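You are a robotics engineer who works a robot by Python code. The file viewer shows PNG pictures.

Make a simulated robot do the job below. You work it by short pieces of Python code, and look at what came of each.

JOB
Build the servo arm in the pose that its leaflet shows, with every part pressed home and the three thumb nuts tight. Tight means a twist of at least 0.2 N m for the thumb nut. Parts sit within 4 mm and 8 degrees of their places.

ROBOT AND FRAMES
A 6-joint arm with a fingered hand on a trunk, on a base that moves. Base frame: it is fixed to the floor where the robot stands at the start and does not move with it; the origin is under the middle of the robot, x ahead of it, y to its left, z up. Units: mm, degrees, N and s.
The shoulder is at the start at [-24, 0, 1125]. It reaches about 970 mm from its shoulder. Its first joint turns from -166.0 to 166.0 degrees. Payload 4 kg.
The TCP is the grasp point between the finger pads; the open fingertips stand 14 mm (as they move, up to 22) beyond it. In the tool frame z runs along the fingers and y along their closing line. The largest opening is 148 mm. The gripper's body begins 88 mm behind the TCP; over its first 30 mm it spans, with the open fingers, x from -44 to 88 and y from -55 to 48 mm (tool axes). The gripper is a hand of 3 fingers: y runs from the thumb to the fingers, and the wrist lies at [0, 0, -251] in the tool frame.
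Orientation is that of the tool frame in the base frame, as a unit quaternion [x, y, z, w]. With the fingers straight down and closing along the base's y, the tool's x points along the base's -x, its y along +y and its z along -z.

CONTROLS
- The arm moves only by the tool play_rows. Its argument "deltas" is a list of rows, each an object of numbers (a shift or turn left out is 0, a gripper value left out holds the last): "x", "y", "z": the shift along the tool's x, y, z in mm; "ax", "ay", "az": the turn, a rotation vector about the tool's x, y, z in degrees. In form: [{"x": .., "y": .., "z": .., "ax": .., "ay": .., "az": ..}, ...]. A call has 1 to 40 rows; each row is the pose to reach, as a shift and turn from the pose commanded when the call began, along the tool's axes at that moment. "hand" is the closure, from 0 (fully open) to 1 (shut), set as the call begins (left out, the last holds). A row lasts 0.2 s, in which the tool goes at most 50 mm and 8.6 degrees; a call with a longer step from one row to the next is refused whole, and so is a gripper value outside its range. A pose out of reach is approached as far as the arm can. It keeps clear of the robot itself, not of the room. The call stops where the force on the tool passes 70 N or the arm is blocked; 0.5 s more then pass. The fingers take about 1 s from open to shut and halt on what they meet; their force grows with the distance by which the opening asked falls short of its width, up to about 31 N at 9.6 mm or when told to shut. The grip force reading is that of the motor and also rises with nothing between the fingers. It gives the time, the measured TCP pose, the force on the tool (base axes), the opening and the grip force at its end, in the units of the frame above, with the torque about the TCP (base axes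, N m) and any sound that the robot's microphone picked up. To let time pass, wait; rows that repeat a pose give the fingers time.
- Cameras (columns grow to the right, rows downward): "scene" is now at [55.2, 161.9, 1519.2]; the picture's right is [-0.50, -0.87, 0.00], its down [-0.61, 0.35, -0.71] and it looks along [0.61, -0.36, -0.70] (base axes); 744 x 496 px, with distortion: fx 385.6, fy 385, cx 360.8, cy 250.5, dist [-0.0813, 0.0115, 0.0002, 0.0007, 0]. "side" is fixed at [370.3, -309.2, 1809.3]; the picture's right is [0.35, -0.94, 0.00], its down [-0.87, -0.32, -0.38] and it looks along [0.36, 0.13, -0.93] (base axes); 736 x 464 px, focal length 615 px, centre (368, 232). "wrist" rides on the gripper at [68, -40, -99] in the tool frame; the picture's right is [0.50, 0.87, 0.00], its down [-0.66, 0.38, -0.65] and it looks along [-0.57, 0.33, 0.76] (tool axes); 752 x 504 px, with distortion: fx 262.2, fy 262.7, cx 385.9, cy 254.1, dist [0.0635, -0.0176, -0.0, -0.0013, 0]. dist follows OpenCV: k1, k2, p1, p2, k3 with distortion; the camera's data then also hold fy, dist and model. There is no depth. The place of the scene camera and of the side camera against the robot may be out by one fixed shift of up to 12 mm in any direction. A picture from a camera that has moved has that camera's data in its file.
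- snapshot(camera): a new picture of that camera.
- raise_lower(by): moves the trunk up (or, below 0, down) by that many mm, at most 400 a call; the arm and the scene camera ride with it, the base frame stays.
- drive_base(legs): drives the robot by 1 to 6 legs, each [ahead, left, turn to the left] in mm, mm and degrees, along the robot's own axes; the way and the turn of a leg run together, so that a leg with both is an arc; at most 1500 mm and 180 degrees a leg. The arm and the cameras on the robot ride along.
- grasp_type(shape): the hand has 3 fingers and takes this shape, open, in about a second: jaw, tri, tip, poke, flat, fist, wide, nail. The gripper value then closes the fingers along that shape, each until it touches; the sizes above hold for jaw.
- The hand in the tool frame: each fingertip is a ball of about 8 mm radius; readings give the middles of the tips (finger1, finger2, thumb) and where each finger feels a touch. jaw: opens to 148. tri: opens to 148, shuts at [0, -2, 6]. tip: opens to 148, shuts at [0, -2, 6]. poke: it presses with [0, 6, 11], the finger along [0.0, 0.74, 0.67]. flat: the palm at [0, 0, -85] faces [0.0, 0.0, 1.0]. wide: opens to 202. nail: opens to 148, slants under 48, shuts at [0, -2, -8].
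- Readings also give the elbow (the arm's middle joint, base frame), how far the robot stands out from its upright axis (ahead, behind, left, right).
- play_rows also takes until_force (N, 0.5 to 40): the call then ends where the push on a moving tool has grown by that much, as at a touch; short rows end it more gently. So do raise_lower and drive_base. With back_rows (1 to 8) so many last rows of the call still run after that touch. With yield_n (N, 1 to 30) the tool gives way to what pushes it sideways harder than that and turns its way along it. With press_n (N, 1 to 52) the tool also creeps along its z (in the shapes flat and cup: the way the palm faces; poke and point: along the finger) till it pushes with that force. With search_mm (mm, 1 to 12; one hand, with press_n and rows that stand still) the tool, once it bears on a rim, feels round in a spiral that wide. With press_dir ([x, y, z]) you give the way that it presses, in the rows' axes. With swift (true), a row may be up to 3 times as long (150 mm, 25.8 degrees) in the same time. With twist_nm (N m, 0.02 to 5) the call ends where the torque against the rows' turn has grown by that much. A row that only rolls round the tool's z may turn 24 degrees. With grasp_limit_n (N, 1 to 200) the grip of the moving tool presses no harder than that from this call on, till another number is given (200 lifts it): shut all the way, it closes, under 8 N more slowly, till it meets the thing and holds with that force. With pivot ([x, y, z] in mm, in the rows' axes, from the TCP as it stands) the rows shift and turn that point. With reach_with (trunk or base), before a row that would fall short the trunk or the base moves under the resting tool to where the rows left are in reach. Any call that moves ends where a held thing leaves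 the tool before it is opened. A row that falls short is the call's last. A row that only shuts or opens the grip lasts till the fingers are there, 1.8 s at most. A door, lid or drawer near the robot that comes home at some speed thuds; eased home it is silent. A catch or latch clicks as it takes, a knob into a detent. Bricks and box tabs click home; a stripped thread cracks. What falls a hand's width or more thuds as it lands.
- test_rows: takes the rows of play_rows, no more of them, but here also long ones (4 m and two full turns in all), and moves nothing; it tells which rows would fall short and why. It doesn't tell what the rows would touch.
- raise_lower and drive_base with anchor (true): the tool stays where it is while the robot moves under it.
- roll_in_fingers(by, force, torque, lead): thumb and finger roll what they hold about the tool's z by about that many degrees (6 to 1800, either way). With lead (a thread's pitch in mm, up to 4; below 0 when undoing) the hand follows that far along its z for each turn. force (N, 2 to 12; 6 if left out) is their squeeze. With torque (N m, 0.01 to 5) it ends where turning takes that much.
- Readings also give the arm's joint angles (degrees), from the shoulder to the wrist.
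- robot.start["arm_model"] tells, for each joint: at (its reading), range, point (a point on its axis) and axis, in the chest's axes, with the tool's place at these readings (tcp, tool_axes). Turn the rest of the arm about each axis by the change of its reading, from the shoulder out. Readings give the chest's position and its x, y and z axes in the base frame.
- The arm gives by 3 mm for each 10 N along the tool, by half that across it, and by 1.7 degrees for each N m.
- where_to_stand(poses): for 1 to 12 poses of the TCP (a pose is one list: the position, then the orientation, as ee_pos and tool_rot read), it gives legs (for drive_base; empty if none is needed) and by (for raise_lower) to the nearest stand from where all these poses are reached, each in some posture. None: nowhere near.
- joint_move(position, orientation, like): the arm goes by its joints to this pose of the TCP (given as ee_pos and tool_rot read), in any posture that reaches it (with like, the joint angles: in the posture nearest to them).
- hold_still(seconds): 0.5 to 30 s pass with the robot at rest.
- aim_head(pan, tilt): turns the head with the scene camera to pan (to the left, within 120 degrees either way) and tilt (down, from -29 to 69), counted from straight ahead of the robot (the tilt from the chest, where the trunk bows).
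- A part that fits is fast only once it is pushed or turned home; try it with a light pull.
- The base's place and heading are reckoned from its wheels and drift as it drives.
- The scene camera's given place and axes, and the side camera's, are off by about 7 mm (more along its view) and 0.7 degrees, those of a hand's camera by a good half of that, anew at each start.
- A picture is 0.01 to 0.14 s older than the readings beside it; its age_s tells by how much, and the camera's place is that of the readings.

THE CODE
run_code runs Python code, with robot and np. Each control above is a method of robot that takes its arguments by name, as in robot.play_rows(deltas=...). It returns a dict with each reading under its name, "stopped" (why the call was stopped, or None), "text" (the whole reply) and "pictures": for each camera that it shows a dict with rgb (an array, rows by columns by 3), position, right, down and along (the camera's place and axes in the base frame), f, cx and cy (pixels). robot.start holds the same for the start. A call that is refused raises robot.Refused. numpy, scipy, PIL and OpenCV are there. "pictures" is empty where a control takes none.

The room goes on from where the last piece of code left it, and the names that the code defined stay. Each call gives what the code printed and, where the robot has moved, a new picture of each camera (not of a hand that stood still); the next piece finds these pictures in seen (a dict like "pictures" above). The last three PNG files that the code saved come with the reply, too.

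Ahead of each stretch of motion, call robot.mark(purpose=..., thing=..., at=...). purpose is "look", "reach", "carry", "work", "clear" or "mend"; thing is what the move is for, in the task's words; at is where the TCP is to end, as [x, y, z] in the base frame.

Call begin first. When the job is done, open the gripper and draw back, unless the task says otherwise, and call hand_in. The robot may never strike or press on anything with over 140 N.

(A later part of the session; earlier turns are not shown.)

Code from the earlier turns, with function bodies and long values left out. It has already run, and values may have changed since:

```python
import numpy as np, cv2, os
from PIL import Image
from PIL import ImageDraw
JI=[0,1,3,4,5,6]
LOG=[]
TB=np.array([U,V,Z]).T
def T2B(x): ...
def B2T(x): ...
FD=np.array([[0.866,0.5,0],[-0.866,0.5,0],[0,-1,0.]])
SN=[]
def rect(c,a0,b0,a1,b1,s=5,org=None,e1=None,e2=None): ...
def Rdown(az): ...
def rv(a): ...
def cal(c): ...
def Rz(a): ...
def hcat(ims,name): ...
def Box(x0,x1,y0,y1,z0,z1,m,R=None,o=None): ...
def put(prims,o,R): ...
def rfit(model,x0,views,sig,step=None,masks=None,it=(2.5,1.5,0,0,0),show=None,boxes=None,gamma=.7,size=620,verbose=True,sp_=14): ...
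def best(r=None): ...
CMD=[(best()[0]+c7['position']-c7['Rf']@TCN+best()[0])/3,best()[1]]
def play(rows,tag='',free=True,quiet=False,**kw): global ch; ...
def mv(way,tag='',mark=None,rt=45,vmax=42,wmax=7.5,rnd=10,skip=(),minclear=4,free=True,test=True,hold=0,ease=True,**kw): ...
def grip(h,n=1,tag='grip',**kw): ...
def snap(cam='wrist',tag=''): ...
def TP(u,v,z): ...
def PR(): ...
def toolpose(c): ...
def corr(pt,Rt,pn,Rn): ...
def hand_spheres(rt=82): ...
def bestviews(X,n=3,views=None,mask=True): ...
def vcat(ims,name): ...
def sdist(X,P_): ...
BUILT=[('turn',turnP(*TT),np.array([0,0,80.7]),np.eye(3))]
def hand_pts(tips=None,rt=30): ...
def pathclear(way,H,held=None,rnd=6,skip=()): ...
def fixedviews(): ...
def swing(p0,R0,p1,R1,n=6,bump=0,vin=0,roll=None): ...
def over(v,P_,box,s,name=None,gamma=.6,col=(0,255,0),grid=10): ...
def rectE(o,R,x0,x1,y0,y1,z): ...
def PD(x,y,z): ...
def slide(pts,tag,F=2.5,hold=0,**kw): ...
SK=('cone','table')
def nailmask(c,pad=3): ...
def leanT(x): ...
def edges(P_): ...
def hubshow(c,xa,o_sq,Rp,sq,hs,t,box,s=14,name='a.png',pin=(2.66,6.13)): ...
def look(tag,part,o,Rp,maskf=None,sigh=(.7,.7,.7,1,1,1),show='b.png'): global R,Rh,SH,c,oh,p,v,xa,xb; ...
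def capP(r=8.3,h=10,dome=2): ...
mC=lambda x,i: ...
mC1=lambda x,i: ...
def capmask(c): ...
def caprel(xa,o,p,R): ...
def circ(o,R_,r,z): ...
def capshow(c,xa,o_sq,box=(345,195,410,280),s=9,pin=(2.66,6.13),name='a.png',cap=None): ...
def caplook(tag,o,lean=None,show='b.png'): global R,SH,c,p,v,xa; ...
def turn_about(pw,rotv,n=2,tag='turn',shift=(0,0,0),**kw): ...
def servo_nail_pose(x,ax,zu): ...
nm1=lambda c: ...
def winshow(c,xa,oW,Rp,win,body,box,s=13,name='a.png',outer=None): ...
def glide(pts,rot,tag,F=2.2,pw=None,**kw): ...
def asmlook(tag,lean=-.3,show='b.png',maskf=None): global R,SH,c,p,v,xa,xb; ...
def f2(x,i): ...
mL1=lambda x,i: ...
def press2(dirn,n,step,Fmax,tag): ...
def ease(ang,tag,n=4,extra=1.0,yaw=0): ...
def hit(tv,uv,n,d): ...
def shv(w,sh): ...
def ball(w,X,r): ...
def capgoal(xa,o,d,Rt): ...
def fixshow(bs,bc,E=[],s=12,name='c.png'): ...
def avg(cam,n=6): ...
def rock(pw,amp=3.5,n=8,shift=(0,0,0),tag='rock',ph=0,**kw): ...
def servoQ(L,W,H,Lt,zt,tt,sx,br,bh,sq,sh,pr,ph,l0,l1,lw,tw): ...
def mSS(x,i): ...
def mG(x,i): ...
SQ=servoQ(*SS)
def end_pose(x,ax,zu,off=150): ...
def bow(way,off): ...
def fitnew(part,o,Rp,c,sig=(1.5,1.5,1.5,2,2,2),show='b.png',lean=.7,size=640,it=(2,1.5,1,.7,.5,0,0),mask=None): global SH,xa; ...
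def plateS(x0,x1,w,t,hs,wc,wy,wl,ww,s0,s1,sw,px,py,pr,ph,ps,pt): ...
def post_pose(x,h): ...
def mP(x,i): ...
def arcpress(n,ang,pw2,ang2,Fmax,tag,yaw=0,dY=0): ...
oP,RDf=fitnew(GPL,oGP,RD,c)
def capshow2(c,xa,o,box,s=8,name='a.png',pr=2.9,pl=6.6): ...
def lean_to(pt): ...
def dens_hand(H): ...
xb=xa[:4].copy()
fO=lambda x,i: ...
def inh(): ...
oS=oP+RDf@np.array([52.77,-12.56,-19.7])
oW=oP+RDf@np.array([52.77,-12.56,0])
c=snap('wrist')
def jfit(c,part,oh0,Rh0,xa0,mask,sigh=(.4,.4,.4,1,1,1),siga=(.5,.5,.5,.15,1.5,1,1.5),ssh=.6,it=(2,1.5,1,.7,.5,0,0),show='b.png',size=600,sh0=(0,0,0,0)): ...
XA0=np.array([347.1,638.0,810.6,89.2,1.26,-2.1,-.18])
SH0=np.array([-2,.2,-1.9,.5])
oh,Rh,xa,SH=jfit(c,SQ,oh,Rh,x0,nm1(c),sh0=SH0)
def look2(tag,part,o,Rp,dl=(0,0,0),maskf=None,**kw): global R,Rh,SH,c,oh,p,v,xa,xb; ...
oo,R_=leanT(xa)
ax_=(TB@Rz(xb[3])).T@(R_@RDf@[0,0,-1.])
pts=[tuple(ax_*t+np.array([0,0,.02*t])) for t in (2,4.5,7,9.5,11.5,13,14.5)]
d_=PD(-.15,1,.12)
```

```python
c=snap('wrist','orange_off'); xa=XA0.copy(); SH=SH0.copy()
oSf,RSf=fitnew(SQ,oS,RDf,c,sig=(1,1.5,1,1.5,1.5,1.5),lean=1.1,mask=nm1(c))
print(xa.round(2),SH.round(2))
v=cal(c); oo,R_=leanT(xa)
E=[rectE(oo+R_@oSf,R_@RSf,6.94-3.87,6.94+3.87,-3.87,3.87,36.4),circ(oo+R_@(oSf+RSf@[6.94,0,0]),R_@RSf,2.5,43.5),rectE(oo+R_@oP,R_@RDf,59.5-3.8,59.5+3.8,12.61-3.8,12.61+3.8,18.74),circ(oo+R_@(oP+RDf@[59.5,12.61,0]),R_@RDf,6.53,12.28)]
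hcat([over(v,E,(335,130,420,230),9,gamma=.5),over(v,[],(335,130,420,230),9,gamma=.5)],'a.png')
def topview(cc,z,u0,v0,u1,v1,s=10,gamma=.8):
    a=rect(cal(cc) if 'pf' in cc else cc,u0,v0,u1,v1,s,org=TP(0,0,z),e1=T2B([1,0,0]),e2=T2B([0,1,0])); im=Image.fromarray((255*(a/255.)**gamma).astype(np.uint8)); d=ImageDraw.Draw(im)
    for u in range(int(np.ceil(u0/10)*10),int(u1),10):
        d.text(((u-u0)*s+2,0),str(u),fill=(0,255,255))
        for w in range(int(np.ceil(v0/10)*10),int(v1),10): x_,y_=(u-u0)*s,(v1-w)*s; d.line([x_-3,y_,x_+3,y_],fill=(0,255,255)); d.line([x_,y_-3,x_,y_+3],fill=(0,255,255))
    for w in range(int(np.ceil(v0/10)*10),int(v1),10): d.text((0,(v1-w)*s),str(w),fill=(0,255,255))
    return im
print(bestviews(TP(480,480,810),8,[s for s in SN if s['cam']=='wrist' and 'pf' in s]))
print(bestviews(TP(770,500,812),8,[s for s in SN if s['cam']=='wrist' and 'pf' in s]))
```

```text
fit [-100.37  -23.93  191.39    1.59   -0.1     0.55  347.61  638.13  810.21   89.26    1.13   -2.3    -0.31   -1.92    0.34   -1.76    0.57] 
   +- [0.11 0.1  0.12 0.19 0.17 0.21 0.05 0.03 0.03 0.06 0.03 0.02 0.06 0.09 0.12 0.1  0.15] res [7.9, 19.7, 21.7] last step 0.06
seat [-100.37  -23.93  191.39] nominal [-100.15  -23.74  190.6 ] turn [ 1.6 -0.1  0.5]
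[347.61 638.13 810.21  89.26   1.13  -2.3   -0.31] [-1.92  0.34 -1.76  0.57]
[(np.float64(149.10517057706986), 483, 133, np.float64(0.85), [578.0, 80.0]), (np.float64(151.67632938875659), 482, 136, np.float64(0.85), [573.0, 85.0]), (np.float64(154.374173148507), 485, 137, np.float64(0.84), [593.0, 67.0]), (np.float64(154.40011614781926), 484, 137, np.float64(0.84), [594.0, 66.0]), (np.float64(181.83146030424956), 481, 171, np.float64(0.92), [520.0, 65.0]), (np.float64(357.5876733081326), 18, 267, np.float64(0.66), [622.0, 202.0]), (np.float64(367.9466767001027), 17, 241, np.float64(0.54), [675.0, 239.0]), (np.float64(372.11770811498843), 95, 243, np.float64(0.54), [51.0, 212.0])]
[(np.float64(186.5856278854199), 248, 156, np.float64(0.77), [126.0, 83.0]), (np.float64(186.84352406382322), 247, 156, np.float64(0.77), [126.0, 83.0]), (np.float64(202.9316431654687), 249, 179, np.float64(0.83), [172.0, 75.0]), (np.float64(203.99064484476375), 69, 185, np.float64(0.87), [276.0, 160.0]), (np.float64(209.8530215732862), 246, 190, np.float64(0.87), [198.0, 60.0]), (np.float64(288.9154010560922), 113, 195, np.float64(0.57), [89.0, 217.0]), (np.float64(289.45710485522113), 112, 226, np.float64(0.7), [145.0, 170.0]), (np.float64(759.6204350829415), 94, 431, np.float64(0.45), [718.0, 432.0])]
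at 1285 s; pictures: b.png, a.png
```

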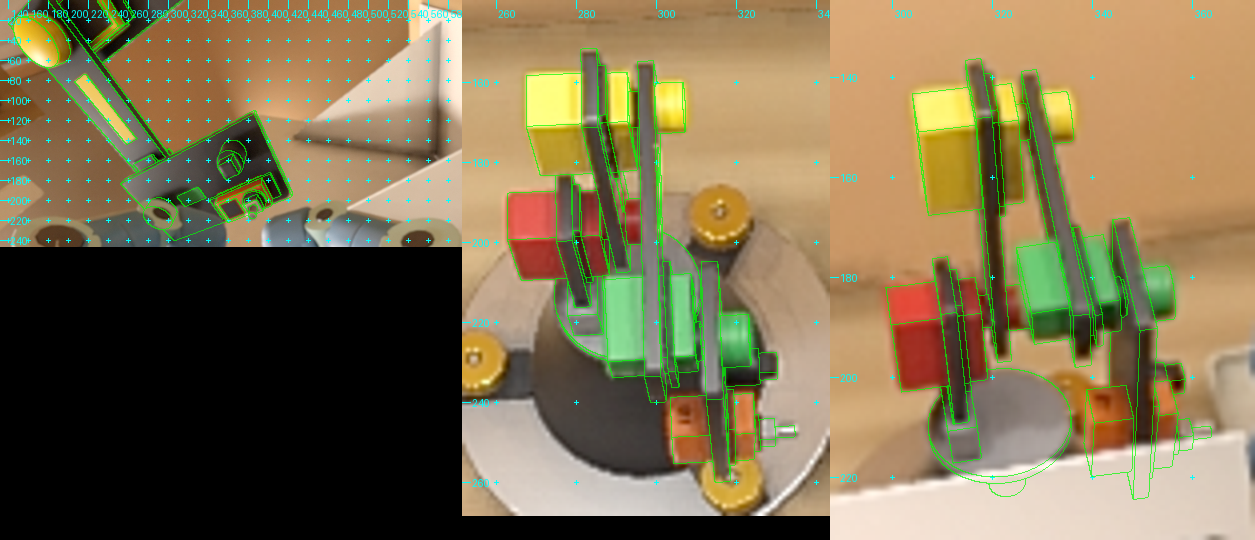

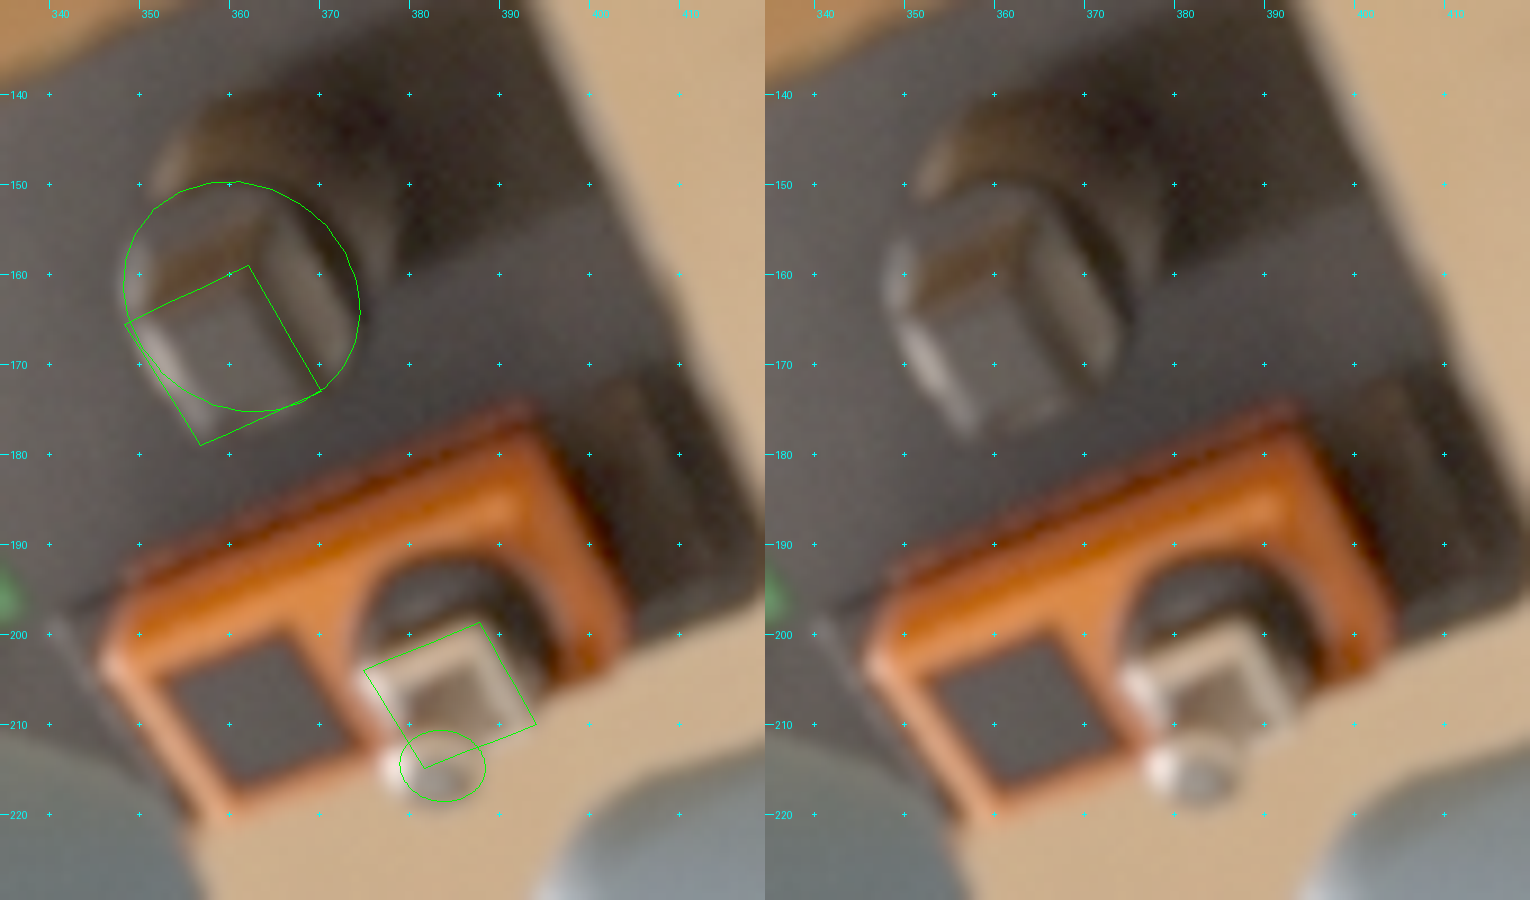

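```python
BUILT.append(('orange',SQ,oSf,RSf))
hcat([topview(SN[i],811,455,445,510,545,s=8,gamma=1.3) for i in (481,483,485)],'a.png')
vcat([topview(SN[i],815,705,470,815,535,s=7) for i in (248,69)],'b.png')
vcat([topview(SN[i],815,705,470,815,535,s=7) for i in (249,113)],'c.png')
```

```text
at 1285 s; pictures: a.png, b.png, c.png
```

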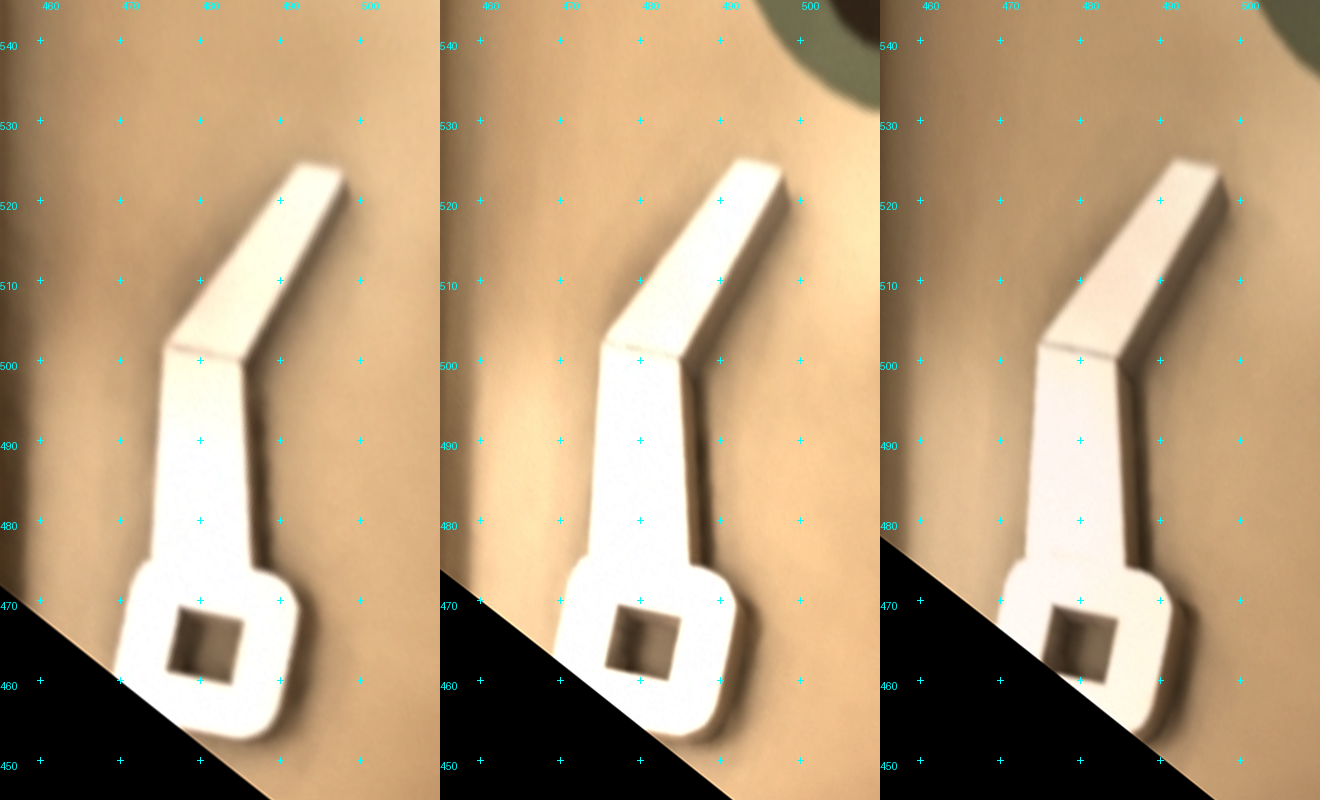

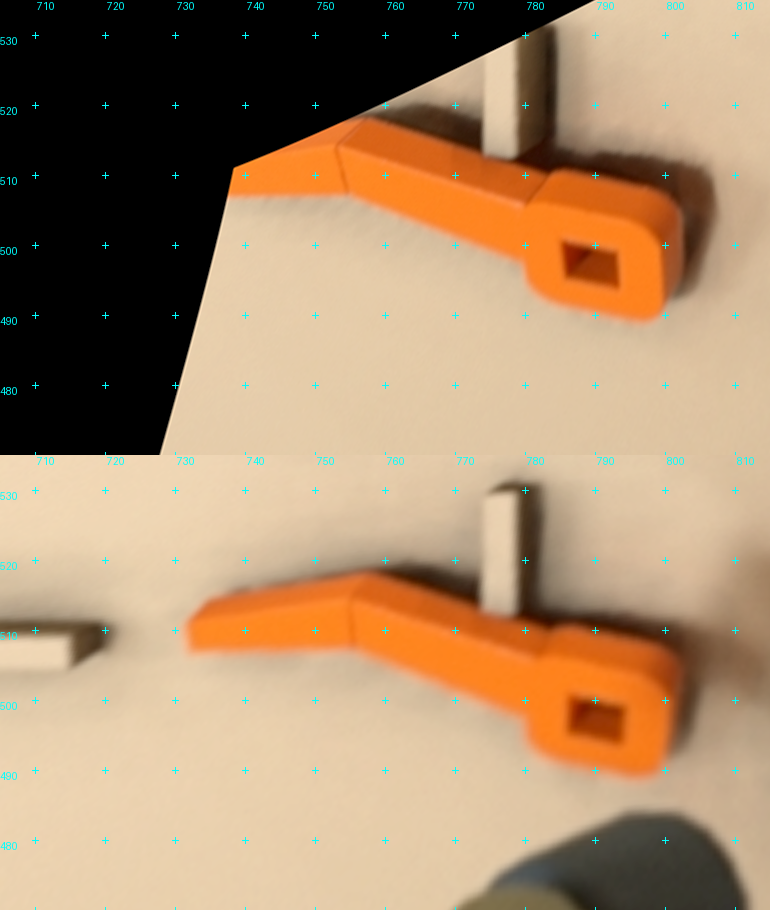

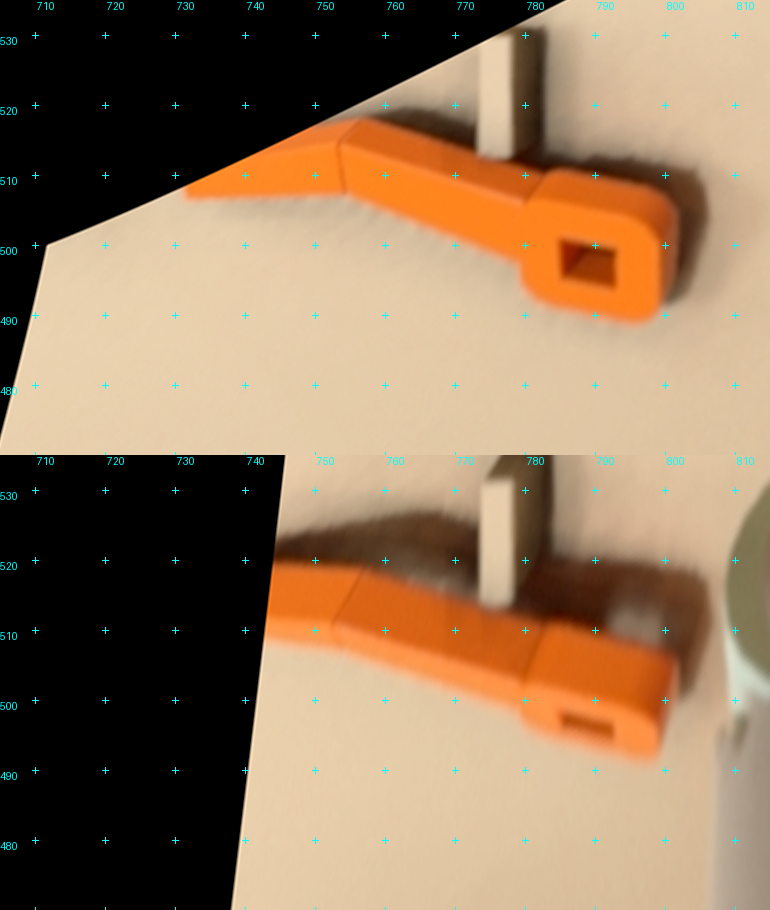

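```python
def edgebox(a,b,w,t,m,sgn):
    a,b=np.array(a,float),np.array(b,float); L=np.linalg.norm(b-a); an=np.degrees(np.arctan2(*(b-a)[::-1]))
    return Box(0,L,min(0,sgn*w),max(0,sgn*w),-t,0,m,R=Rz(an),o=np.r_[a,0])
def fingerP(side,h,hs,t,r0,r1,kx,k0,k1,tx,t0,t1,ch=2.9):
    g=h-ch; m='f'
    P_=[Box(-h,-hs/2,-g,g,-t,0,m),Box(hs/2,h,-g,g,-t,0,m),Box(-g,g,hs/2,h,-t,0,m),Box(-g,g,-h,-hs/2,-t,0,m)]
    for sx in (1,-1):
        for sy in (1,-1): P_.append(edgebox((sx*h,sy*g),(sx*g,sy*h),3,t,m,sx*sy))
    s=side; x0=h-2.5
    P_+=[edgebox((x0,s*r0),(kx,s*k0),8,t,m,-s),edgebox((x0,s*r1),(kx,s*k1),8,t,m,s),edgebox((kx,s*k0),(tx,s*t0),4.6,t,m,-s),edgebox((kx,s*k1),(tx-1.2,s*(t1+.35)),4.6,t,m,s)]
    return P_
FP0=np.array([10.4,8.6,6,8.4,-4.2,35.9,12.2,2.9,61.3,.4,-4.8])
vw=[cal(SN[i]) for i in (481,483,485)]
fW=lambda x,i:put(fingerP(1,*x[4:15]),TP(x[0],x[1],x[2]),TB@Rz(x[3])) if i==0 else put(fingerP(1,*x[4:15]),TP(x[0]+x[13+2*i],x[1]+x[14+2*i],x[2]),TB@Rz(x[3]))
xw=rfit(fW,np.r_[480.3,464.6,811,78.3,FP0,0,0,0,0],vw,[1,1,.5,1]+[.7]*11+[1]*4,step=[.25]*3+[.3]+[.25]*15,masks=[nailmask(SN[i],2) for i in (481,483,485)],it=(1.5,1,.7,.5,0,0),show='a.png',size=640)
```

```text
fit [480.68 464.26 811.2   77.93  10.6    8.12   4.63   8.8   -4.37  35.52  12.95   2.88  62.05   0.93  -5.27  -0.24   0.4   -0.75   0.14] 
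   +- [0.01 0.02 0.04 0.04 0.01 0.01 0.06 0.03 0.02 0.03 0.03 0.03 0.05 0.06 0.05 0.01 0.02 0.01 0.02] res [6.4, 7.0, 6.0] last step 0.04
at 1285 s; pictures: a.png
```

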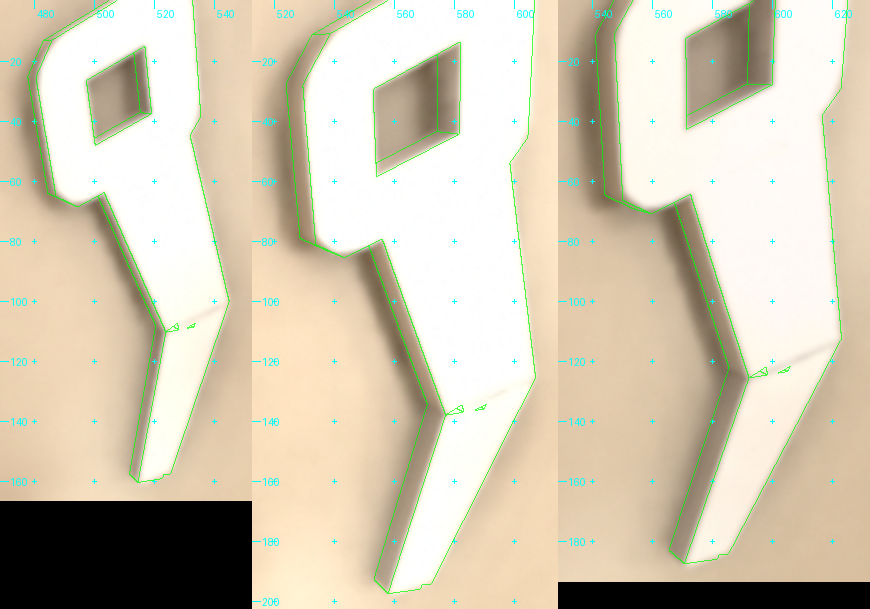

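```python
ids=(69,248,249,113); vo=[cal(SN[i]) for i in ids]
FP1=np.array([10.25,8.7,5.7,8.4,-4.0,35.5,12.6,3.2,61.7,.6,-4.9])
def oRpose(x): return TP(*x[:3]),TB@Rz(x[3])@rv([0,x[5],0])@rv([x[4],0,0])
def fOr(x,i):
    o_,R_=oRpose(x); 
    if i: o_=o_+T2B([x[15+2*i],x[16+2*i],0])
    return put(fingerP(-1,*x[6:17]),o_,R_)+put([Box(-2.3,2.3,0,20,-10,0,'rib')],TP(x[23],x[24],x[25])+(T2B([x[15+2*i],x[16+2*i],0]) if i else 0),TB)
xor_=rfit(fOr,np.r_[790.3,497.3,815,170,-25,0,FP1,[0]*6,776,513,815],vo,[2,2,2,3,8,4]+[.3]*11+[1]*6+[1,1,1.5],step=[.25]*3+[.4]*3+[.25]*20,it=(3,2.5,2,1.5,1,.7,.5,0,0),show='a.png',size=520)
```

```text
fit [789.63 497.97 815.57 169.19 -23.5    3.17  10.37   8.31   5.23   8.67  -3.86  36.12  12.38   2.88  61.57   0.64  -5.08   0.15  -0.13  -0.55   0.05
  -0.26  -0.61 776.71 512.88 815.74] 
   +- [0.04 0.04 0.04 0.06 0.08 0.06 0.02 0.05 0.02 0.05 0.07 0.06 0.05 0.06 0.09 0.12 0.08 0.03 0.03 0.03 0.03 0.04 0.05 0.03 0.04 0.05] res [9.6, 5.9, 7.5, 8.7] last step 0.02
at 1285 s; pictures: a.png
```

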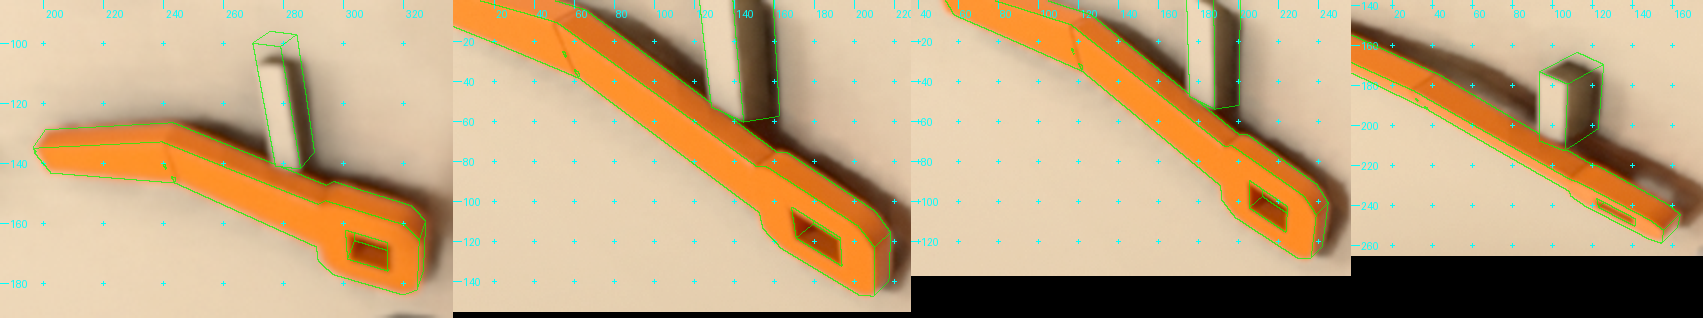

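```python
FPo=np.array([10.35,8.5,5.5,8.65,-3.9,35.9,12.5,2.9,61.7,.7,-5.1]); FO=fingerP(-1,*FPo); FW=fingerP(1,*FPo)
sv,cv_=fixedviews()
hcat([topview(SN[69],812,720,420,880,560,s=4),topview(SN[112],812,720,420,880,560,s=4)],'a.png')
oF=oSf+RSf@np.array([6.94,0,30.83+5.5]); print('orange finger seat',oF)
oWf=oP+RDf@np.array([59.5,12.61,12.28+5.5]); print('white seat',oWf)
def side_pose(o,Rp,faz,fi,zt=-5.5-1.0,ctr=(0,0)):
    """tool pose for a hub grip with finger fi (0,1,2) at azimuth faz of the part's frame"""
    a=np.radians(faz+(30,150,270)[fi]); x=np.array([np.cos(a),np.sin(a),0]); z=np.array([0,0,-1.]); return o+Rp@np.array([ctr[0],ctr[1],zt]),Rp@np.array([x,np.cross(z,x),z]).T
tips19=[list(d*19+[0,0,-8]) for d in FD]; Hh=dens_hand(hand_pts(tips19))
upper=[q for n,pr,oo,RR in BUILT for q in put(pr,oo,RR)]
pT,RT=side_pose(oF,RSf,-90,1,ctr=(0,1.3)); print('orange finger: hand clearance',(sdist(pT+Hh[:,:3]@RT.T,[q for q in upper if q['m'] not in('sq','pin','boss')])-Hh[:,3]).min().round(1))
pT,RT=side_pose(oWf,RDf,90,1,ctr=(0,-1.3)); print('white finger: hand clearance',(sdist(pT+Hh[:,:3]@RT.T,put(FO,oF,RSf))-Hh[:,3]).min().round(1))
for i in range(507,530):
    r_=LOG[i]; print(i,r_['tag'],r_['time_s'],B2T(r_['ee_pos']).round(1),B2T(r_['wrist_force']).round(1),r_['opening'],r_['grip_force'],r_.get('touch'),r_.get('heard',''))
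```

```text
orange finger seat [-99.69 -59.85 182.6 ]
white seat [-74.64 -60.86 183.19]
orange finger: hand clearance 1.1
white finger: hand clearance 0.8
507 nail 982.9 [398.5 663.2 963.9] [ 0.5  0.6 -1.1] 140.8 0.1 None 
508 to_rlink 986.9 [814.1 582.8 855.9] [-0.1 -0.  -0.7] 47.2 0.1 None 
509 rlink_down 988.1 [811.1 583.1 816.5] [-0.4 -0.5  0.1] 47.2 0.0 None 
510 rlink_touch 990.8 [811.5 581.3 805.2] [0.5 0.1 0.3] 47.2 0.1 None 
511 rlink_floor 991.8 [811.2 580.7 804.9] [-0.7 -0.3  2.2] 47.5 0.0 [[23.3, 12.2, -1.1], [-22.8, 13.0, 0.4], None] 
512 grip 992.9 [811.6 581.4 802.8] [-0.1  0.4  2.7] 38.9 6.0 [[19.9, 8.3, -3.8], [-20.2, 7.3, -4.1], [-0.4, -22.8, -6.3]] 
513 rlink_lift 994.4 [809.9 581.  842.9] [ 0.3 -0.1  0.3] 35.9 6.1 [[20.1, 8.1, -4.2], [-17.6, 6.8, -1.4], [0.3, -23.2, -4.2]] 
514 rlink_carry 998.4 [375.6 632.7 978.2] [-0.4 -0.3 -0.3] 36.0 5.6 [[18.9, 7.1, -2.6], [-19.1, 5.5, -0.6], [2.7, -23.6, -1.6]] 
515 rlink_pin 1000.5 [352.1 629.7 978.8] [-0.5 -0.9 -0.5] 35.9 6.5 [[18.2, 7.4, -1.7], [-18.9, 6.4, -1.3], [2.7, -24.3, -2.1]] 
516 rlink_adj 1001.2 [350.8 630.4 980.8] [-1.   0.5 -0.5] 35.9 6.0 [[19.2, 7.4, -1.9], [-18.3, 6.6, -1.0], [2.8, -24.2, -2.0]] 
517 rlink_on 1003.6 [349.1 629.9 980.3] [-0.8  0.6 -0.9] 35.9 5.8 [[19.1, 7.0, -1.7], [-19.2, 6.2, -1.5], [1.9, -23.9, -2.1]] 
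518 rlink_press 1004.0 [347.6 631.  979.7] [-0.6  0.2  0.3] 35.9 6.2 [[18.7, 7.1, -1.6], [-17.9, 5.8, -0.3], [3.7, -23.5, -1.7]] 
519 rlink_press 1004.5 [347.2 629.9 982.3] [ 1.1  0.2 -2.6] 35.9 6.0 [[18.4, 7.0, -1.9], [-18.9, 6.0, -1.0], [2.9, -23.8, -2.1]] 
520 rlink_press 1005.0 [345.4 629.2 981.8] [ 0.4  0.4 -2.1] 35.9 5.8 [[18.7, 6.8, -2.1], [-19.7, 6.4, -0.9], [3.8, -24.3, -1.5]] 
521 rlink_press 1005.5 [345.  629.7 981.2] [ 0.1  0.3 -3.4] 35.9 6.1 [[19.6, 7.2, -2.2], [-18.6, 5.6, -1.2], [2.9, -23.9, -2.1]] 
522 rlink_press 1006.2 [344.4 630.6 981.8] [ 1.7 -0.4 -3.1] 36.2 5.4 [[19.3, 6.7, -2.1], [-19.0, 5.4, -1.4], [3.6, -24.2, -2.0]] 
523 rlink_press 1006.6 [344.1 630.3 981.8] [ 1.5  0.9 -1.4] 36.2 6.1 [[19.1, 6.1, -3.4], [-18.9, 5.8, -1.1], [3.0, -24.6, -2.2]] 
524 rlink_press 1006.9 [342.2 629.8 981.4] [ 2.5 -0.8 -1. ] 36.1 5.9 [[19.8, 6.4, -2.8], [-19.5, 5.8, -0.6], [2.6, -24.9, -1.8]] snap
525 rlink_off 1008.8 [382.5 629.5 981.8] [0.9 0.6 0. ] 47.3 0.1 None 
526 to_rcap 1012.0 [739.7 551.6 844.3] [ 0.1 -0.4  0.5] 23.2 0.1 None 
527 rcap_down 1013.1 [741.1 550.7 806.5] [-0.1  0.  -0.1] 23.2 0.0 None 
528 grip 1014.2 [740.8 550.7 806. ] [-0.5  0.7 -0.1] 15.4 5.6 [[7.9, 3.2, -7.7], [-8.5, 4.0, -8.7], [0.6, -8.3, -8.0]] 
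529 rcap_carry 1017.8 [371.6 638.3 958.6] [-0.4  0.2 -0.5] 15.7 5.8 [[8.4, 4.3, -7.6], [-8.3, 3.0, -8.4], [1.0, -10.1, -7.2]]
at 1285 s; pictures: a.png
```

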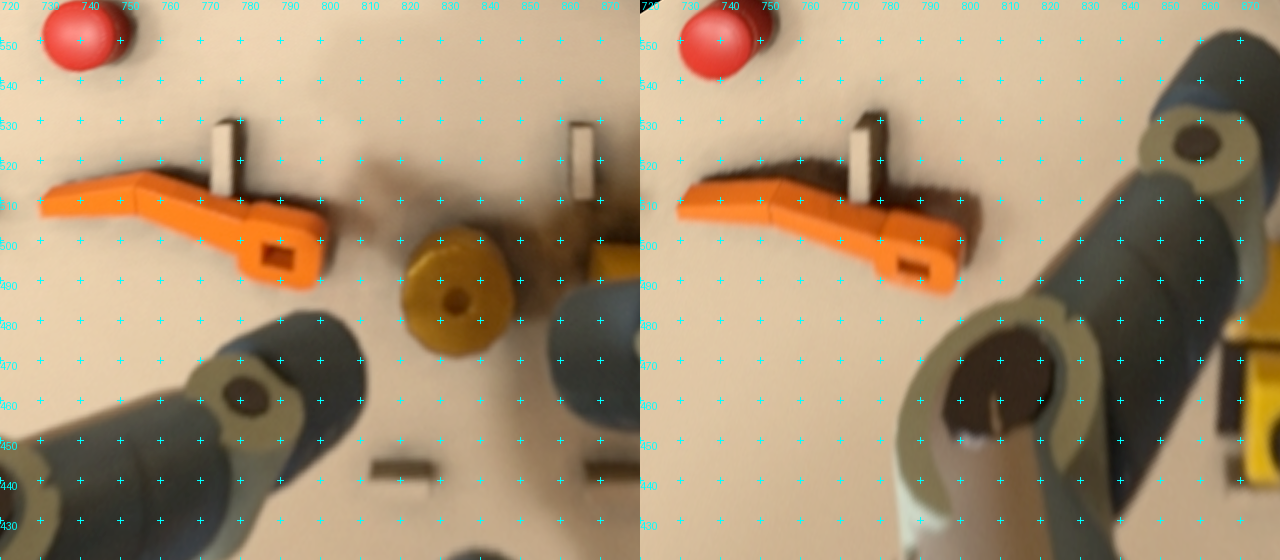

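```python
RF=Rdown(169.2+60)
pA=TP(786.6,484.5,842)
way=bow(swing(CMD[0],CMD[1],pA,RF,n=7,bump=10),[25,0,0])
qs=pathclear(way,hand_spheres(25)); print(np.round(qs[-1]))
r=mv(way,'to_ofinger',mark=('reach','orange finger'),rt=25,hand=.77,skip=SK,rnd=8,hold=1)
c=snap('wrist'); v=cal(c)
RIB=[Box(-2.3,2.3,0,18,-10,0,'rib')]
fOr1=lambda x,i:put(FO,*oRpose(x))+put(RIB,TP(x[6],x[7],815.7),TB)
xf=rfit(fOr1,np.r_[xor_[:6],776.7,512.9],[v],[2,2,.4,2,2,1,2,2],step=[.25]*3+[.4]*3+[.25]*2,masks=[nailmask(c,2)],it=(2.5,2,1.5,1,.5,0,0),show='a.png',size=800)
```

```text
tilt 98 roll 167
hand [14, 17, 21, 27, 34, 42, 49, 55, 62, 69, 78, 86, 96, 105, 115, 125, 136, 147, 160, 173, 187, 201, 216, 231, 246, 262, 275, 286, 294, 303, 312, 322, 328, 328]
floor [896, 905, 906, 902, 899, 896, 895, 893, 893, 893, 894, 896, 899, 902, 905, 904, 898, 893, 888, 884, 879, 874, 870, 866, 862, 858, 854, 850, 846, 842, 838, 833, 829, 828]
rows 34 ikerr 94.2 maxdq 59.8 qend [ 22.  41.   0.  97. 164. -31. 119.] {'leaflet': (59, 15, 0), 'table': (8, 8, 31), 'wall': (206, 31, 0)}
[ 22.  41.   0.  97. 164. -31. 119.]
Traceback (most recent call last):
  File "code408", line 5, in <module>
    r=mv(way,'to_ofinger',mark=('reach','orange finger'),rt=25,hand=.77,skip=SK,rnd=8,hold=1)
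  File "code39", line 35, in mv
    if e>1.5 or bad: raise RuntimeError('held back: ik %.1f %s q %s'%(e,bad,np.round(qs[-1])))
                     ^^^^^^^^^^^^^^^^^^^^^^^^^^^^^^^^^^^^^^^^^^^^^^^^^^^^^^^^^^^^^^^^^^^^^^^^^
RuntimeError: held back: ik 93.6 {} q [ 22.  41.   0.  97. 164. -31. 119.]
at 1285 s; pictures: none, as the robot has not moved
```

```python
way=bow(swing(CMD[0],CMD[1],pA,RF,n=8,bump=10,roll=-190),[25,0,0])
qs=pathclear(way,hand_spheres(25)); print(np.round(qs[::4])[:,JI])
r=mv(way,'to_ofinger',mark=('reach','orange finger'),rt=25,hand=.77,skip=SK,rnd=8,hold=1)
c=snap('wrist'); v=cal(c)
RIB=[Box(-2.3,2.3,0,18,-10,0,'rib')]
fOr1=lambda x,i:put(FO,*oRpose(x))+put(RIB,TP(x[6],x[7],815.7),TB)
xf=rfit(fOr1,np.r_[xor_[:6],776.7,512.9],[v],[2,2,.4,2,2,1,2,2],step=[.25]*3+[.4]*3+[.25]*2,masks=[nailmask(c,2)],it=(2.5,2,1.5,1,.5,0,0),show='a.png',size=800)
```

```text
tilt 98 roll -193
hand [14, 16, 18, 22, 26, 31, 37, 44, 51, 59, 68, 77, 87, 97, 108, 120, 132, 145, 158, 169, 178, 186, 194, 201, 209, 219, 227, 236, 245, 255, 266, 277, 290, 303, 316, 328, 328]
floor [895, 904, 913, 919, 920, 922, 923, 926, 928, 929, 927, 922, 916, 911, 907, 903, 899, 895, 892, 888, 885, 881, 878, 874, 871, 867, 864, 861, 857, 853, 850, 846, 842, 838, 833, 829, 828]
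rows 37 ikerr 0.0 maxdq 5.2 qend [ 27.  43.   0.  92.   6.  39. -84.] {'leaflet': (59, 15, 0), 'table': (27, 17, 36), 'wall': (199, 31, 2)}
[[ 15.  59.  85.  77. 107.  79.]
 [ 17.  55.  86.  70. 100.  58.]
 [ 19.  51.  88.  63.  92.  38.]
 [ 21.  48.  88.  56.  85.  19.]
 [ 23.  45.  89.  49.  78.  -1.]
 [ 24.  43.  89.  41.  71. -20.]
 [ 25.  42.  89.  33.  64. -38.]
 [ 26.  42.  90.  25.  56. -56.]
 [ 27.  42.  91.  15.  47. -72.]
 [ 27.  43.  92.   6.  39. -84.]]
[to_ofinger] t=1291.6 T [787.62 486.7  839.98] dev [ 1.02  2.2  -2.02] F(T) [ 0.6 -0.6  0.9] M(T) [0.   0.01 0.01] open 31.7 grip 0.1 q [ 27  44  91   6  39 -85]
fit [790.29 498.24 815.68 170.98 -22.95   3.19 775.33 513.66] 
   +- [0.05 0.13 0.17 0.38 0.66 0.4  0.13 0.64] res [6.1] last step 0.4
at 1292 s; pictures: scene, wrist, side, a.png
```

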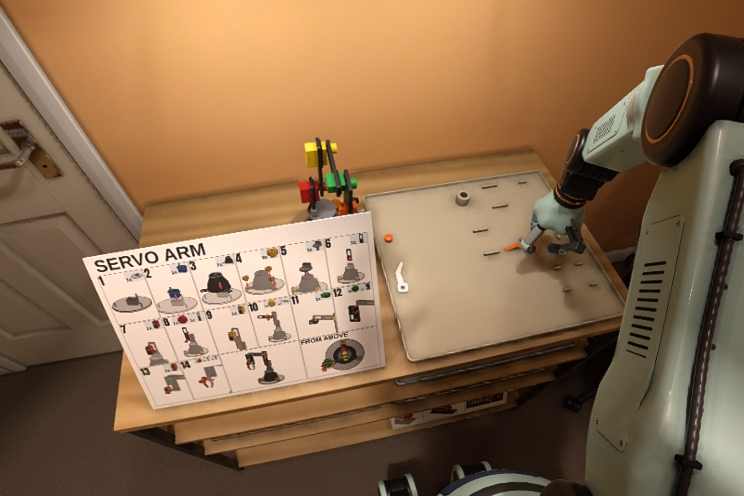

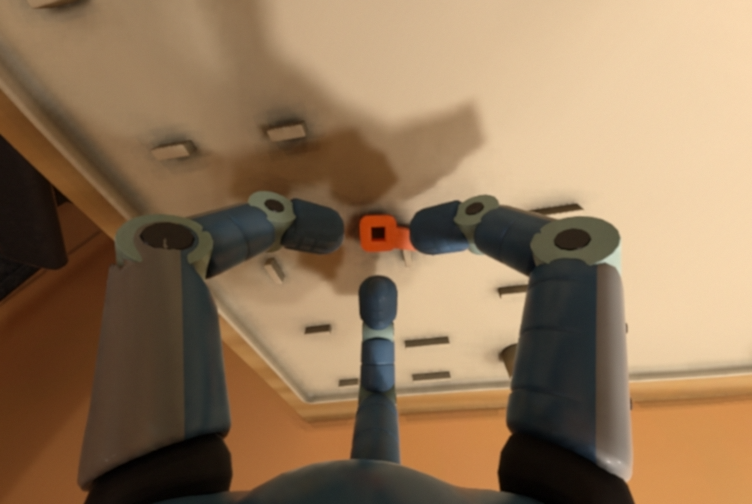

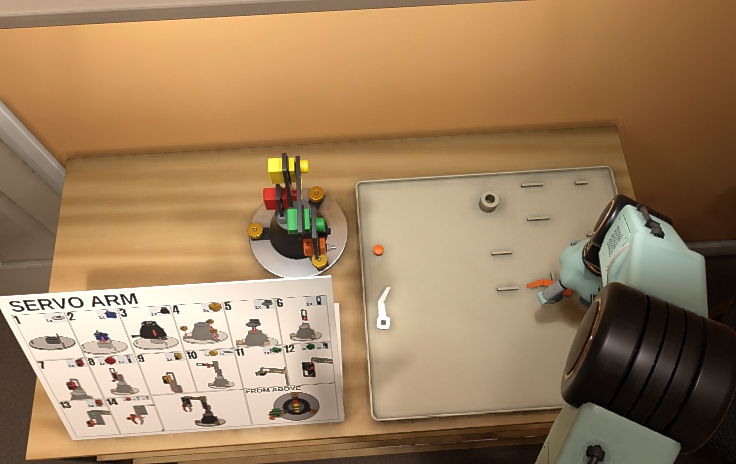

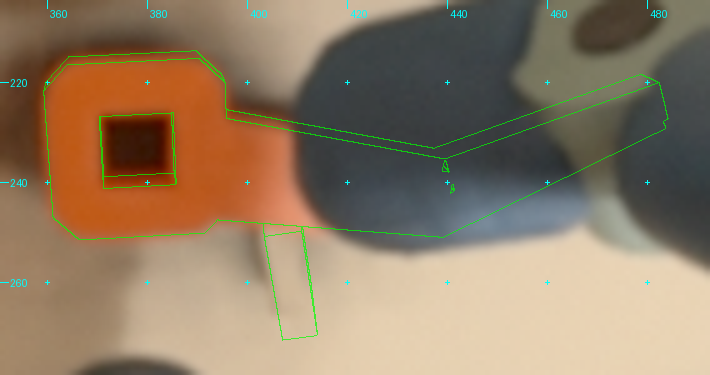

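```python
p,R=toolpose(c)
pt=TP(787.4,484.0,813.8); pc,Rc=corr(pt,RF,p,R)
r=mv([(pc+[0,0,10],Rc),(pc,Rc)],'ofinger_flatten',mark=('reach','orange finger'),rt=25,skip=SK+('table',),rnd=3,vmax=7,until_force=3.5)
print(r['fingertips'],r.get('touch'))
c=snap('wrist'); v=cal(c); p,R=toolpose(c)
over(v,[],(320,190,450,320),7,'a.png')
```

```text
[ofinger_flatten] t=1293.3 T [786.19 483.25 813.67] dev [-0.48  1.01 -1.43] F(T) [-0.2 -0.2  0.2] M(T) [-0.    0.01  0.02] open 31.7 grip 0.0 q [ 27  46  91   6  36 -85]
[[21.3, 11.4, -7.6], [-21.2, 12.1, -8.0], [-0.1, -24.9, -8.2]] None
at 1293 s; pictures: scene, wrist, side, a.png
```

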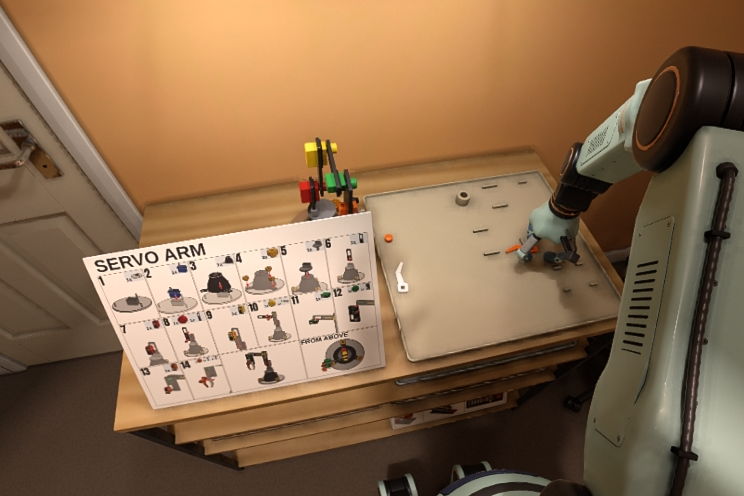

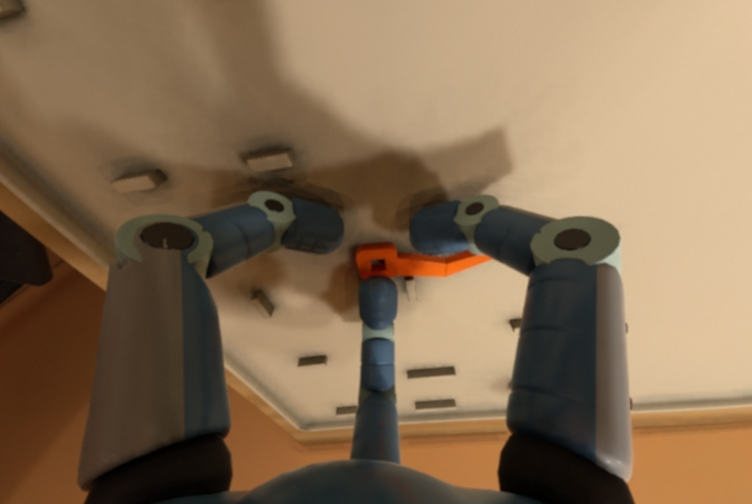

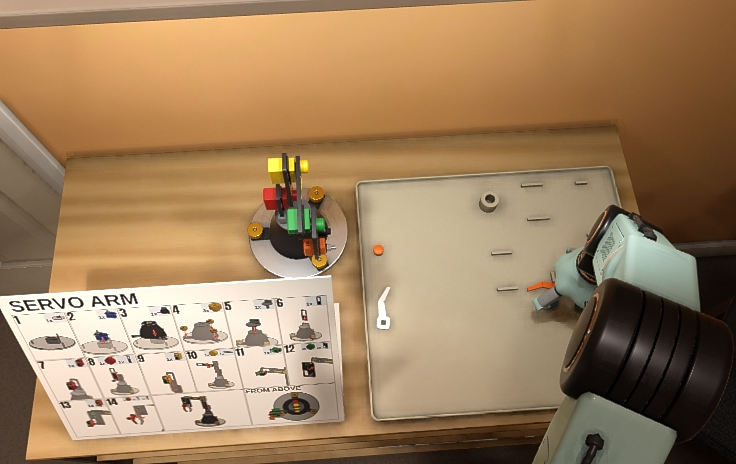

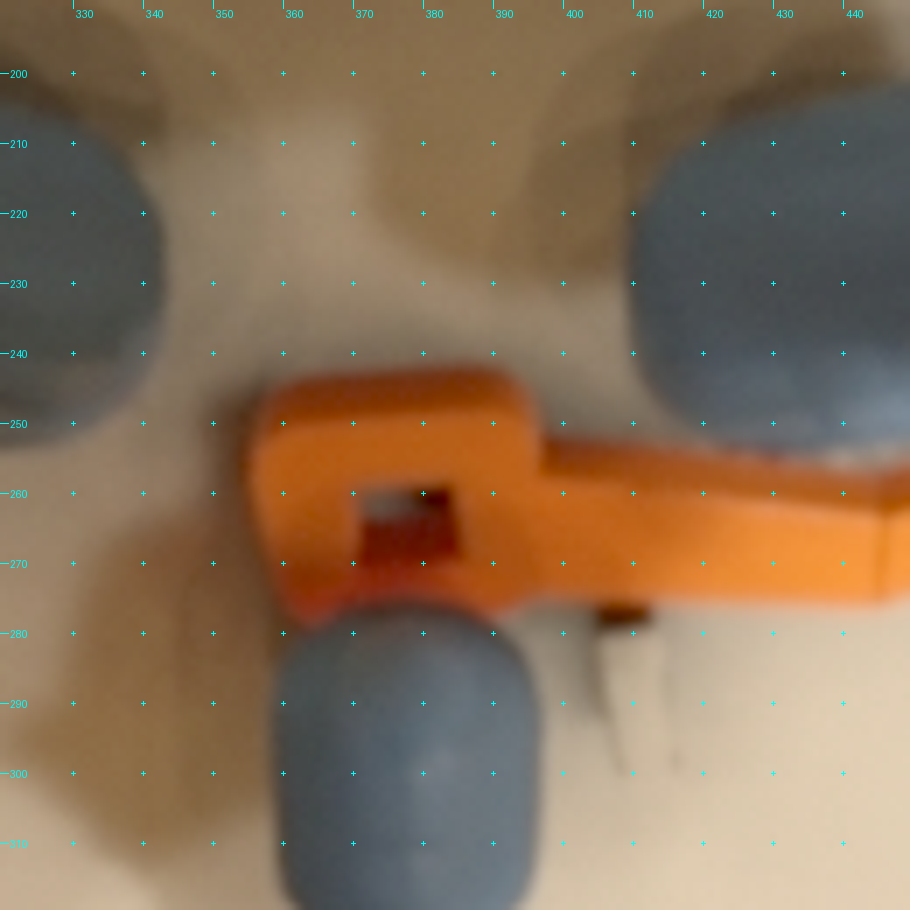

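```python
xf=rfit(fOr1,np.r_[790,497,811.3,170.5,-2,0,776.3,513],[v],[2,3,.5,3,5,1,1,1],step=[.25]*3+[.4]*3+[.25]*2,masks=[nailmask(c,1)],it=(2.5,2,1.5,1,.5,0,0),show='a.png',size=900)
print(B2T(p))
```

```text
fit [789.79 498.42 811.43 174.55  -0.22   0.5  775.49 510.05] 
   +- [0.08 0.22 0.24 0.37 0.34 0.34 0.15 0.2 ] res [9.7] last step 0.27
[786.53 483.49 813.98]
at 1293 s; pictures: a.png
```

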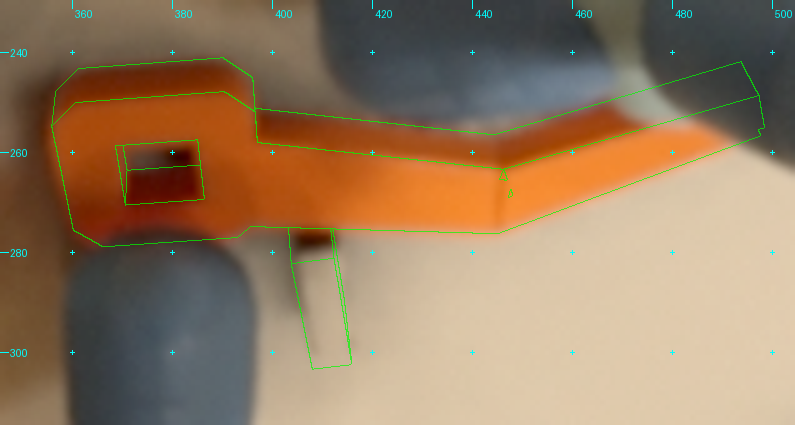

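```python
pt,Rt=side_pose(TP(xf[0],xf[1],811.3),TB@Rz(174),-90,1,ctr=(0,1.6)); pt[2]=806.3
pc,Rc=corr(pt,Rt,p,R)
r=mv([(pc+[0,0,7.8],Rc),(pc,Rc)],'ofinger_down',mark=('reach','orange finger'),rt=25,skip=SK+('table',),rnd=3,vmax=6,until_force=3)
r=play([{'x':0.}]*4,'ofinger_floor',free=False,press_n=3); print(r.get('touch'))
c=snap('wrist'); v=cal(c); p,R=toolpose(c)
fFlat=lambda x,i:put(FO,TP(x[0],x[1],x[3]),TB@Rz(x[2]))
xf2=rfit(fFlat,np.r_[xf[0],xf[1],174,811.3],[v],[2,2,3,.5],step=[.25,.25,.4,.25],masks=[nailmask(c,1)],it=(2,1.5,1,.5,0,0),show='a.png',size=900)
print('TCP in part',((TB@Rz(xf2[2])).T@(p-TP(xf2[0],xf2[1],xf2[3]))).round(2))
```

```text
[ofinger_down] t=1294.7 T [789.76 497.03 806.11] dev [ 0.15  1.15 -0.88] F(T) [-0.8  0.   0. ] M(T) [-0.   -0.01  0.  ] open 31.7 grip 0.2 q [ 26  48  88   5  37 -88]
[ofinger_floor] t=1296.0 T [789.48 497.15 804.01] dev [-0.18  0.92 -2.71] F(T) [ 0.3 -0.4  2. ] M(T) [-0.05 -0.01 -0.03] open 34.0 grip 0.0 q [ 26  49  88   5  37 -88]
   meanF(T) [-0.4  -0.15  1.65]
[[17.7, 11.0, -1.2], [-16.5, 12.3, -1.3], [0.0, -25.4, -0.6]]
fit [789.96 498.4  175.48 811.8 ] 
   +- [0.06 0.18 0.12 0.21] res [9.8] last step 0.05
TCP in part [ 0.07  1.08 -7.6 ]
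at 1296 s; pictures: scene, wrist, side, a.png
```

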